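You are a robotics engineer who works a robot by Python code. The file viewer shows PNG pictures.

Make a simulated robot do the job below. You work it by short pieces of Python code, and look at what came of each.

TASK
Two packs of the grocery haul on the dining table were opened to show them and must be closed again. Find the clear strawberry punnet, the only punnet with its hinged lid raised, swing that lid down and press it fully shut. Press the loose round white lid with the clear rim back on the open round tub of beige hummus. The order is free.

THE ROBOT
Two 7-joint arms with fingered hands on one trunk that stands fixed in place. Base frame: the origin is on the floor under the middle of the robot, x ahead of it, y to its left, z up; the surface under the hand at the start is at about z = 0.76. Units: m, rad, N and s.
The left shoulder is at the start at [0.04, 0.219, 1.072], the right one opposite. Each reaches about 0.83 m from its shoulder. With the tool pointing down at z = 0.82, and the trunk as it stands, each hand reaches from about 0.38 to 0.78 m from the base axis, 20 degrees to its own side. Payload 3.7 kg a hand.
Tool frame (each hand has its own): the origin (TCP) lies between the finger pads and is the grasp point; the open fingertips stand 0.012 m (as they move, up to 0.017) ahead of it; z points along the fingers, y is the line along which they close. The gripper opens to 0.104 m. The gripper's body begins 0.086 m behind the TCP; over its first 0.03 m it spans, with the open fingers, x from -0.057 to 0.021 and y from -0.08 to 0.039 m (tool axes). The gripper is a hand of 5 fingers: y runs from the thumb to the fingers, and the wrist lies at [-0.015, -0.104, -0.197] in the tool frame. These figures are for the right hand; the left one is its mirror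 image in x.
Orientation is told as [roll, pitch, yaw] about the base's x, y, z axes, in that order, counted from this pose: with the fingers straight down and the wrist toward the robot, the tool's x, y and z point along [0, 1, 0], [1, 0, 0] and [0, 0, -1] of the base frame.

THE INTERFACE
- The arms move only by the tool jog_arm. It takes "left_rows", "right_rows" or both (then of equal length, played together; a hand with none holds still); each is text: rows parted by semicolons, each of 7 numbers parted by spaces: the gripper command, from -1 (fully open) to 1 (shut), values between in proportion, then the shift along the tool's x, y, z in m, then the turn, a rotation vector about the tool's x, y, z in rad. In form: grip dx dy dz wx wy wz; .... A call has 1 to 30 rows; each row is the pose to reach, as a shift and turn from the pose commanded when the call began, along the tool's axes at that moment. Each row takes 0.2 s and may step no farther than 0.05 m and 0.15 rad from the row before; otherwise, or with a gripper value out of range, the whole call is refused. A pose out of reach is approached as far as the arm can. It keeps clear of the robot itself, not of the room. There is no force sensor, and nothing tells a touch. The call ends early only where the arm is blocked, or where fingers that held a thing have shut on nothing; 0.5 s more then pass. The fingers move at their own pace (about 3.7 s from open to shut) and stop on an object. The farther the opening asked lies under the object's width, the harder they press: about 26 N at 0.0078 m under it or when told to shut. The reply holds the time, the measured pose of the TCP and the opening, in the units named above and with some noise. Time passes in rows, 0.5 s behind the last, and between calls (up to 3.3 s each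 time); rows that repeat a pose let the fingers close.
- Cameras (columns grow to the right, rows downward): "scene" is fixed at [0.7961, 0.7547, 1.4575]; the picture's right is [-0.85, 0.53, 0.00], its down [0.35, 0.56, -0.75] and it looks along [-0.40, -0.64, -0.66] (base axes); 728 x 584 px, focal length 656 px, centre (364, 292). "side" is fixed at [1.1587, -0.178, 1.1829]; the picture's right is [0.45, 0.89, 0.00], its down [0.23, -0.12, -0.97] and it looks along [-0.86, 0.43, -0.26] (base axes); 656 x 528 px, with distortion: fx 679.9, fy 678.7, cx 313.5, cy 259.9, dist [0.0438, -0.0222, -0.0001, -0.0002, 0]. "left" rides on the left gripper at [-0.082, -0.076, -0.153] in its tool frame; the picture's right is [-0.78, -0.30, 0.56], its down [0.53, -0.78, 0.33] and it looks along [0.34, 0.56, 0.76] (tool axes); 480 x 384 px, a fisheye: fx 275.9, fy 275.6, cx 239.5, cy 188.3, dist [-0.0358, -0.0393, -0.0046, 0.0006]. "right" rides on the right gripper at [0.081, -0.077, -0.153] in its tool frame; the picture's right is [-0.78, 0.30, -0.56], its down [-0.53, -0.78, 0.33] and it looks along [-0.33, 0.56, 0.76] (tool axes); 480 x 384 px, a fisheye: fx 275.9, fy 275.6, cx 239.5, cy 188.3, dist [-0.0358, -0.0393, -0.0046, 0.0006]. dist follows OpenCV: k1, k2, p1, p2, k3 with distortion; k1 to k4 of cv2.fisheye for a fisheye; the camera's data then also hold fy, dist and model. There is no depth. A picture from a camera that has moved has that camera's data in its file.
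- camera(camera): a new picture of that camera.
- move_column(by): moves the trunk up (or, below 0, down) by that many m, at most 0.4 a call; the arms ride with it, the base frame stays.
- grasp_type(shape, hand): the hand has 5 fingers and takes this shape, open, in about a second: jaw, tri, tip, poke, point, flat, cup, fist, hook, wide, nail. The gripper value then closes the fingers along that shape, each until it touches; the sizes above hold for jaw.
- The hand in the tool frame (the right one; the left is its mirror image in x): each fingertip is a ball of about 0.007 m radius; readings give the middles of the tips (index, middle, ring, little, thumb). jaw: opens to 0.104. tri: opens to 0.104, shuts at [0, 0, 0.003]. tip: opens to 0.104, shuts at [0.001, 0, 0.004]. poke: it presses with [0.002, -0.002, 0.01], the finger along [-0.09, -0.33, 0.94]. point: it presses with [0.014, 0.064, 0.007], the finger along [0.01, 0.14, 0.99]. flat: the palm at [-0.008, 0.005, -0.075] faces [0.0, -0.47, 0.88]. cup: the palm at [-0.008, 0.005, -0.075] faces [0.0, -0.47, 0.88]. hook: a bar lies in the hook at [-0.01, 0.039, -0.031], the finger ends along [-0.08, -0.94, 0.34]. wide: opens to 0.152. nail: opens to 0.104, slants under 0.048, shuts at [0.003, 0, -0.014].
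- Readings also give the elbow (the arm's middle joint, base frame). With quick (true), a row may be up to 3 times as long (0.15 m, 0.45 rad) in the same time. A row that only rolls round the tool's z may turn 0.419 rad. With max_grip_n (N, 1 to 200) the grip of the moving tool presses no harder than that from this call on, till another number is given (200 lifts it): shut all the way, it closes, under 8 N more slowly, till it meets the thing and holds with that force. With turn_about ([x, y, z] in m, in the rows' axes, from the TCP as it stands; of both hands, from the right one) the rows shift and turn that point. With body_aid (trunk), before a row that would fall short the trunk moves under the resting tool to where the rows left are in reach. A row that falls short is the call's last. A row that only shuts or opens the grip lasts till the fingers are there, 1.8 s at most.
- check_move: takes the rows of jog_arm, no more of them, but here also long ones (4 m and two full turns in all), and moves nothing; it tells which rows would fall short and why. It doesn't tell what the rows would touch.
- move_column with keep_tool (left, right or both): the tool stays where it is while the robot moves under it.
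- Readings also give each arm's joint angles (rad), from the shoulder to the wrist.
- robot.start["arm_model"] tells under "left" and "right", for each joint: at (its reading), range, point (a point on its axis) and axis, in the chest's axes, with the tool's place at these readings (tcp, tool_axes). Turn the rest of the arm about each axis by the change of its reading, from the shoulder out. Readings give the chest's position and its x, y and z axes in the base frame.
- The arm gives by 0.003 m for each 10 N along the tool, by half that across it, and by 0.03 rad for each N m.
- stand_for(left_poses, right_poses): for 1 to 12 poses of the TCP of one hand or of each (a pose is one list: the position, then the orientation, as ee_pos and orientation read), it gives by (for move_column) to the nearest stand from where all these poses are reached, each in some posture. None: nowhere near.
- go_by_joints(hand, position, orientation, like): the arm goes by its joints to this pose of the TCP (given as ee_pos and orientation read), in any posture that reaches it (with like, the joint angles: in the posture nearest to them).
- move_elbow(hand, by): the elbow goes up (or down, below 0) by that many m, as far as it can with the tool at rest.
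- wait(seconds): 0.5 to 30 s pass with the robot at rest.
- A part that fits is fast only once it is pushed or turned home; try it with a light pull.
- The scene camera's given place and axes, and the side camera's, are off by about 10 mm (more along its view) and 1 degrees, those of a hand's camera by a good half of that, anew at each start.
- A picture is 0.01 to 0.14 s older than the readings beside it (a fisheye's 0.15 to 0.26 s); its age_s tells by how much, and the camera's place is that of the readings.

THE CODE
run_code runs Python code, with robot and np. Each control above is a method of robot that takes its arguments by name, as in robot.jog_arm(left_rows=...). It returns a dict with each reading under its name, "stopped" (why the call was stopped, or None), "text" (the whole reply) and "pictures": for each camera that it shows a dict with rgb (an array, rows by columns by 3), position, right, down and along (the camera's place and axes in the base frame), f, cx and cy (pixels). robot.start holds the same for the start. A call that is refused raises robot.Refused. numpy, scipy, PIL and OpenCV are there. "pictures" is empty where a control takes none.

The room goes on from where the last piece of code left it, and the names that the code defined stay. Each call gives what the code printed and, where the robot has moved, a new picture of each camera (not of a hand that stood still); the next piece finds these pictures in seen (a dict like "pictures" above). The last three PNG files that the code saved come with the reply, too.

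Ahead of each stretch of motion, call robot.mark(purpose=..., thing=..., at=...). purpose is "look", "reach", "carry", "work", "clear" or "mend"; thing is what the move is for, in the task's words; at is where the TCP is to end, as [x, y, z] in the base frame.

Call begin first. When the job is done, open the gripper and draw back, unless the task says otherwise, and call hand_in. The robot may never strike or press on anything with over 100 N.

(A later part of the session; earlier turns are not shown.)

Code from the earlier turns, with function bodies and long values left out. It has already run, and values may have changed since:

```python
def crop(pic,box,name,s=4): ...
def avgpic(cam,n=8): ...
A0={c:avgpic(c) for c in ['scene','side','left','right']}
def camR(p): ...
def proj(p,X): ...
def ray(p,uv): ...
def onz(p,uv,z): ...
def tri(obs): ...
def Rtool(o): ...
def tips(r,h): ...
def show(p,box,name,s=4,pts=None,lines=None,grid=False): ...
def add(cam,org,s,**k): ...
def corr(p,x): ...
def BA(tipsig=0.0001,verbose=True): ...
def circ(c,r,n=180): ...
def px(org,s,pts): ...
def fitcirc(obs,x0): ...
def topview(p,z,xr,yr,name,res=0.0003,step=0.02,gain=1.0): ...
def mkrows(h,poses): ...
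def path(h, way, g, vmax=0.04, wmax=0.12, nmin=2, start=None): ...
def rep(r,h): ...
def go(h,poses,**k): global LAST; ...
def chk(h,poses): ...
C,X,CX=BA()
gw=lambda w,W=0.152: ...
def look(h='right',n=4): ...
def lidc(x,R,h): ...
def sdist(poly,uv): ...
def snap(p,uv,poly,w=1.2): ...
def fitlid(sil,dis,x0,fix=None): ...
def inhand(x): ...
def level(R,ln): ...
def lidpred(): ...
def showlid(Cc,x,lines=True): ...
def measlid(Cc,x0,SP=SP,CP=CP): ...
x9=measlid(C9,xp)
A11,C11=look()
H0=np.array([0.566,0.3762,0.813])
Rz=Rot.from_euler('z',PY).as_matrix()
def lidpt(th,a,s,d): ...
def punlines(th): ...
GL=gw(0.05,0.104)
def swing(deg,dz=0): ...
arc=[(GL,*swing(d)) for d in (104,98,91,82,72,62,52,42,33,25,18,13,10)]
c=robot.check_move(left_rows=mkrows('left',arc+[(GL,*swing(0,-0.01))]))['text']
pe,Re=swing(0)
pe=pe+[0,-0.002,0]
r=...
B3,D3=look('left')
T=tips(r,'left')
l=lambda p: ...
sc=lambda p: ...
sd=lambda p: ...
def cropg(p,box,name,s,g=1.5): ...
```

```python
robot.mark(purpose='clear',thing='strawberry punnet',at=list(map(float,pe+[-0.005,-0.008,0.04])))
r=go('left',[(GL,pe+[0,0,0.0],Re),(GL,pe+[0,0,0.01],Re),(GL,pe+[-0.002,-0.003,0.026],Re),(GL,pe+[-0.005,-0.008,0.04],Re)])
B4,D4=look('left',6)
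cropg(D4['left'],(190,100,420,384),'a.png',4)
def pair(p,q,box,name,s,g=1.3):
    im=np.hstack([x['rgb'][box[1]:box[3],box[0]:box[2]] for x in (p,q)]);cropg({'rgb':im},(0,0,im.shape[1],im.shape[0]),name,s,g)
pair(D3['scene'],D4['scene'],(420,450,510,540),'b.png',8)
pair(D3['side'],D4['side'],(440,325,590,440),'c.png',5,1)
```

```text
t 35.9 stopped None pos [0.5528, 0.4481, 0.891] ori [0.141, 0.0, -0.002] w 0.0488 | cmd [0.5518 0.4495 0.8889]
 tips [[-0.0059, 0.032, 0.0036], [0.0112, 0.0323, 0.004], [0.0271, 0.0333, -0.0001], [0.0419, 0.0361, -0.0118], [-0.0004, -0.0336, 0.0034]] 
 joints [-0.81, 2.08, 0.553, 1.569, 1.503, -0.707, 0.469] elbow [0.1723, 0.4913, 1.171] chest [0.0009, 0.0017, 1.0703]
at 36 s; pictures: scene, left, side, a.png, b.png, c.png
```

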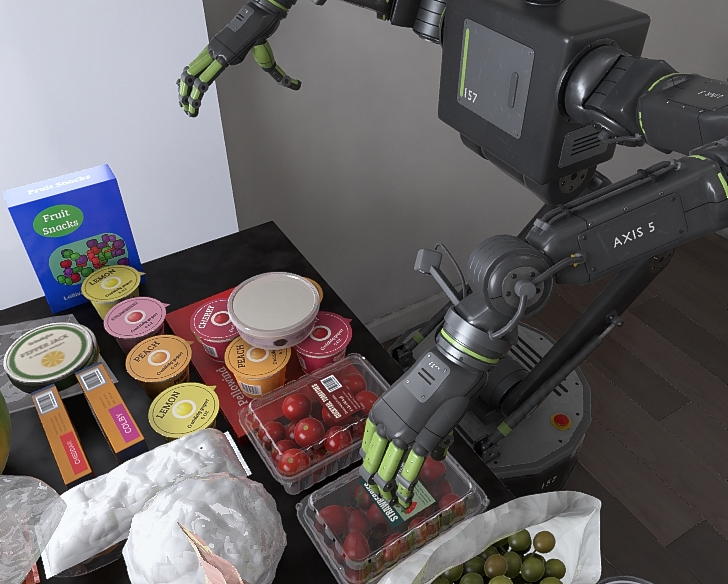

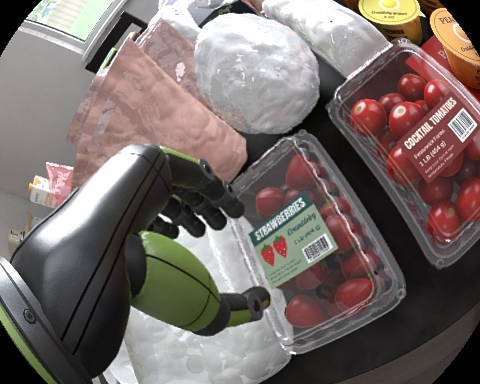

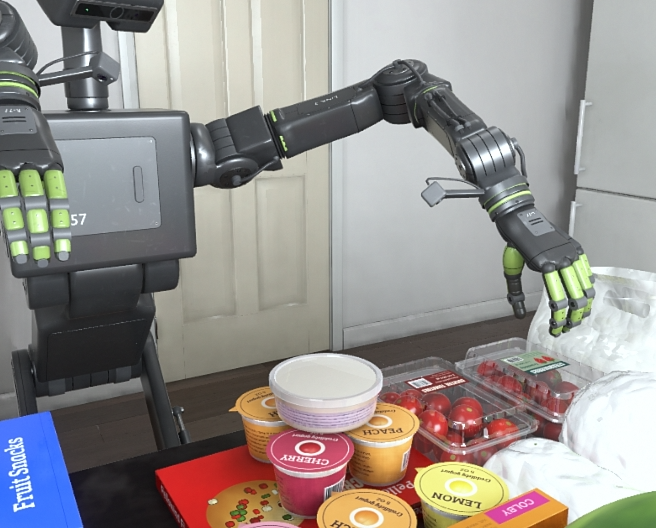

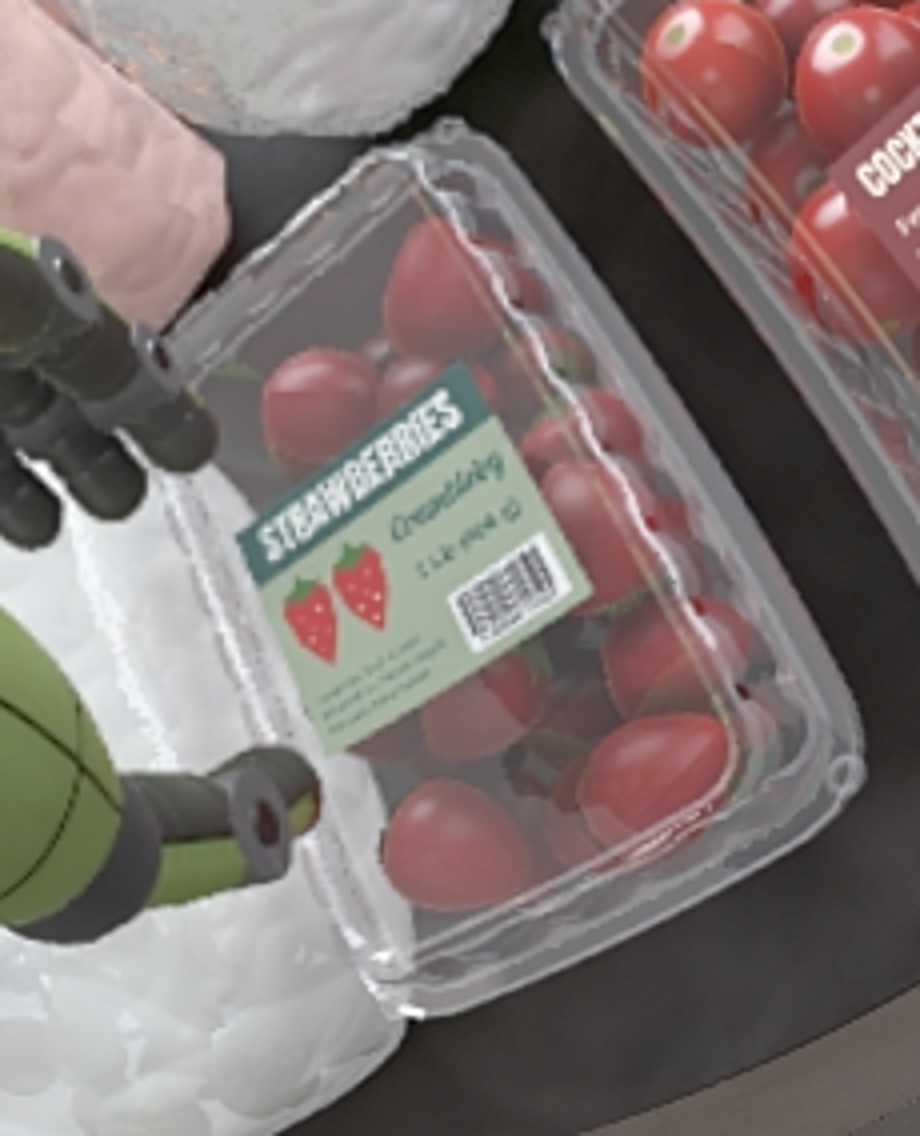

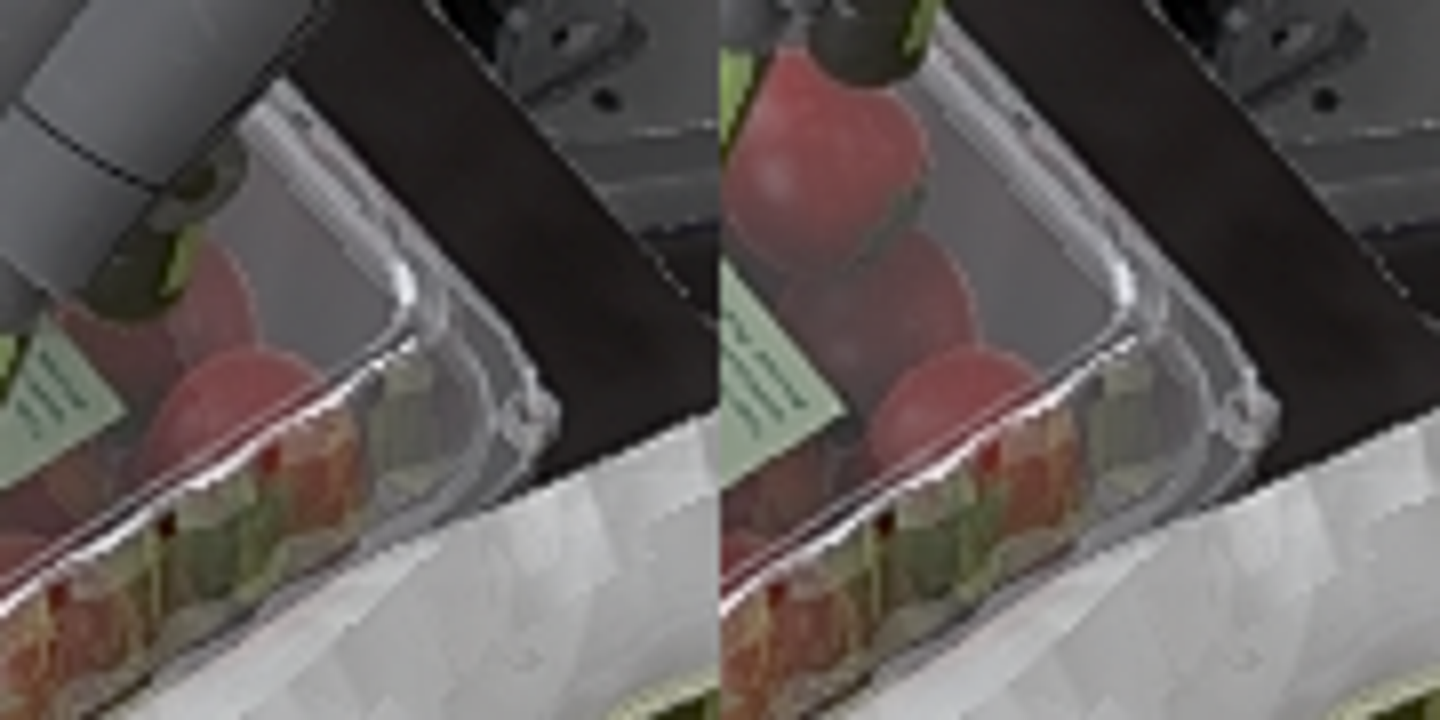

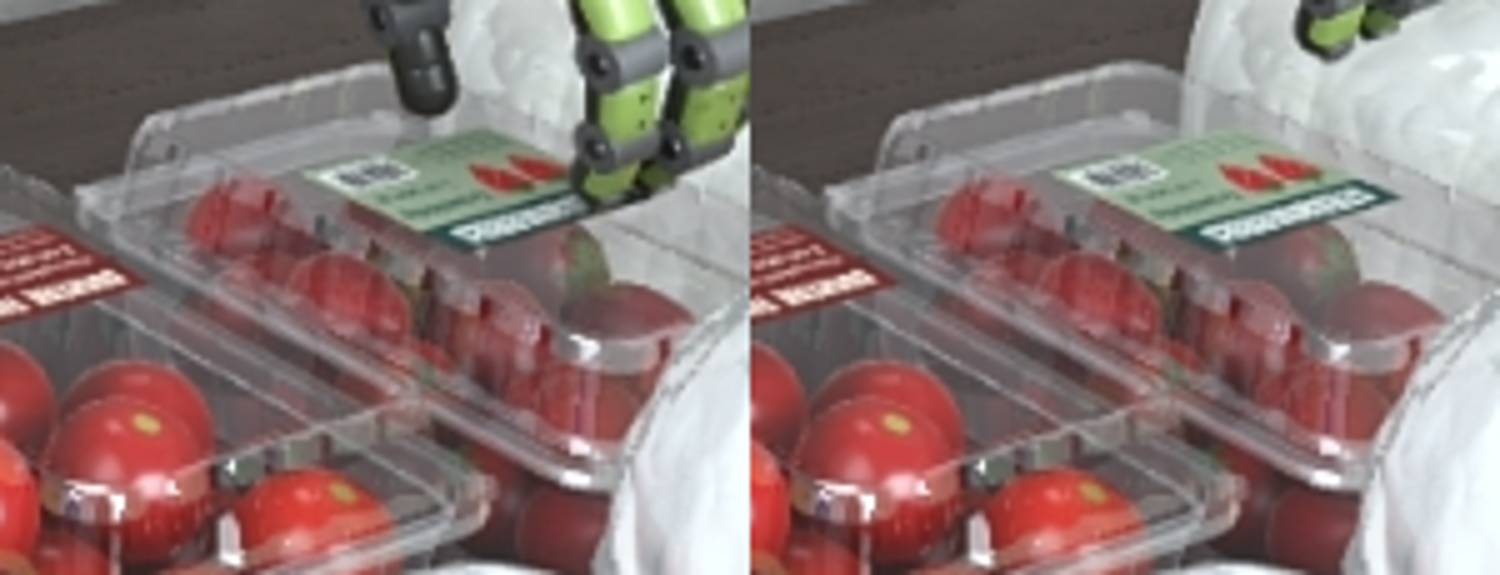

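```python
robot.mark(purpose='clear',thing='strawberry punnet',at=[0.40,0.40,1.04])
r=go('left',path('left',[([0.525,0.432,0.96],[0.09,0,0]),([0.40,0.40,1.04],[0,0,0])],-1,vmax=0.035))
B5,D5=look('left',6)
pair(A0['scene'],B5['scene'],(0,150,620,584),'a.png',1,1.1)
pair(A0['side'],B5['side'],(0,250,656,528),'b.png',1,1)
cropg(B5['scene'],(210,255,510,584),'c.png',4,1.2)
_=measlid(D5,x9)
```

```text
t 38.2 stopped None pos [0.3995, 0.3981, 1.0403] ori [0.001, -0.004, 0.001] w 0.0981 | cmd [0.4  0.4  1.04]
 tips [[-0.0059, 0.0585, 0.0038], [0.0108, 0.059, 0.0039], [0.0281, 0.0602, 0.0003], [0.0424, 0.0568, -0.0192], [-0.0011, -0.0589, 0.0016]] 
 joints [-0.059, 1.674, 0.592, 2.012, 1.588, -1.431, 0.503] elbow [0.057, 0.5337, 1.1134] chest [0.0004, 0.0018, 1.0703]
[ 0.5597  0.1355  0.8745 -0.0014  0.003   0.0611  0.008   0.0538  0.0072] rms 0.15
at 38 s; pictures: scene, left, side, a.png, b.png, c.png
```

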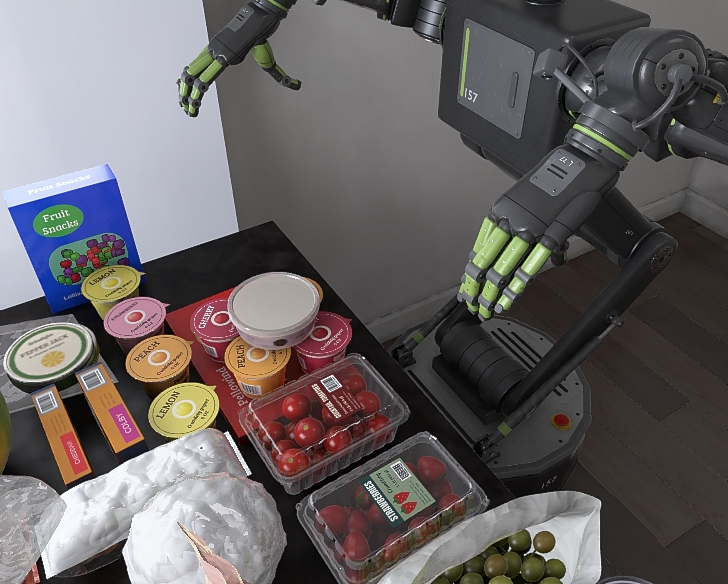

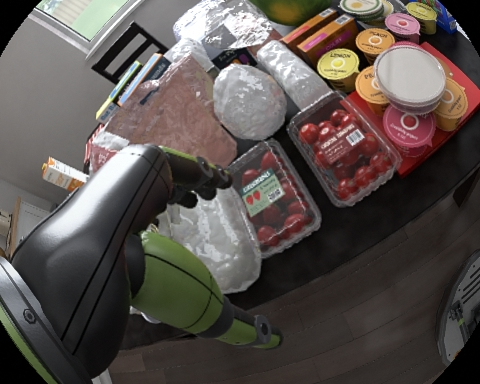

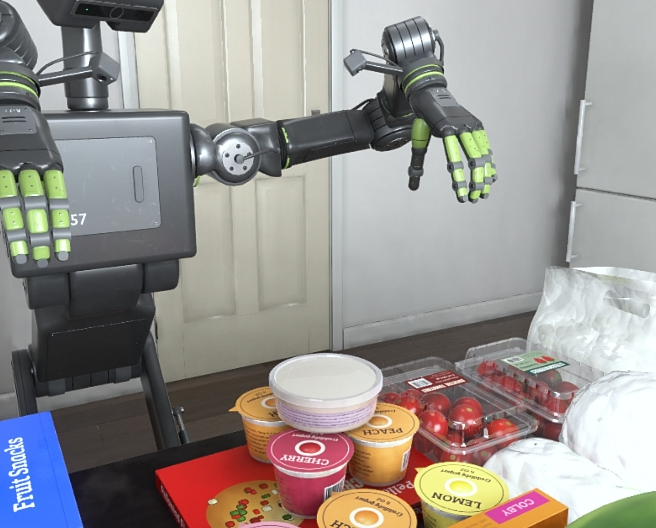

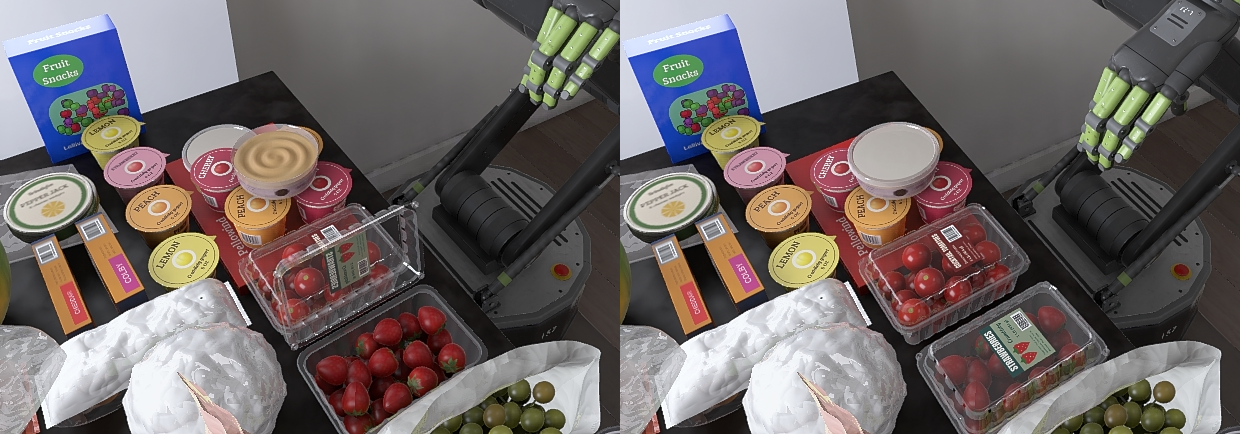

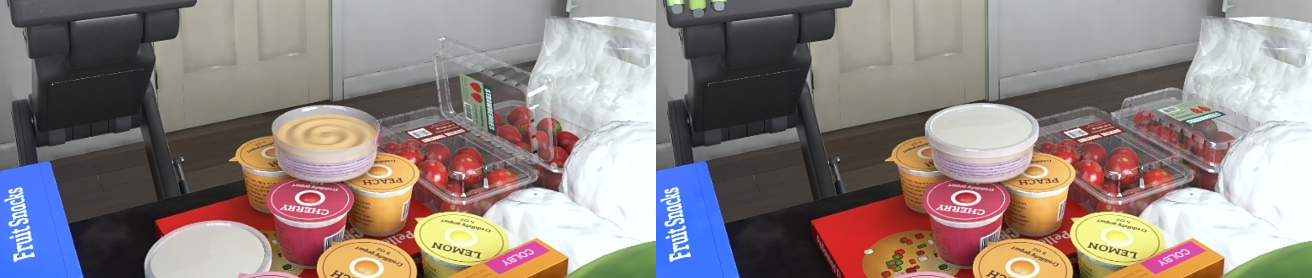

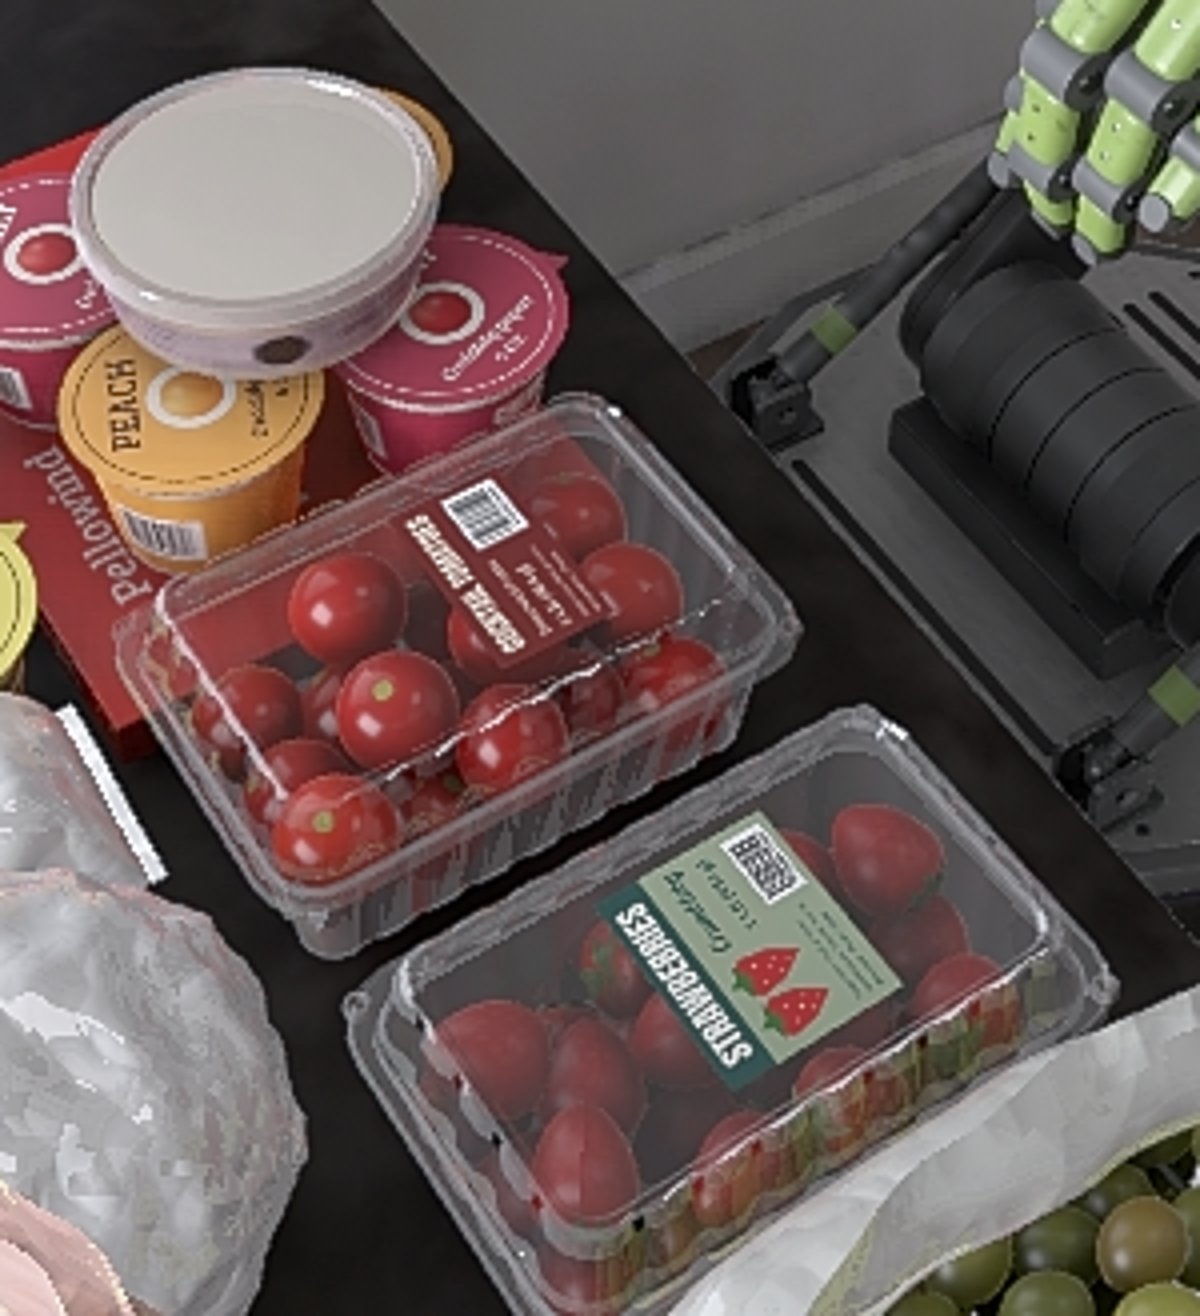

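```python
for n,a,b in [('near hinge',(758,809),(305,172)),('near front',(904,985),(480,129)),('far hinge',(597,905),(460,252)),('far front',(736,1090),(652,196))]:
    q,e=tri([(D5['scene'],px((210,255),4,a)),(D4['side'],px((440,325),5,b))]);print(n,q.round(4),e)
```

```text
near hinge [0.5341 0.4047 0.8379] [array([-0.2,  0.6]), array([-0.4, -0.4])]
near front [0.5298 0.4699 0.8354] [array([-0. ,  0.1]), array([-0.1, -0.1])]
far hinge [0.588  0.4064 0.8361] [array([-0.,  0.]), array([-0., -0.])]
far front [0.5857 0.4727 0.8369] [array([-0.1,  0.2]), array([-0.2, -0.1])]
at 38 s; pictures: none, as the robot has not moved
```

Request:
hand_in()

```text
Handed in.
```

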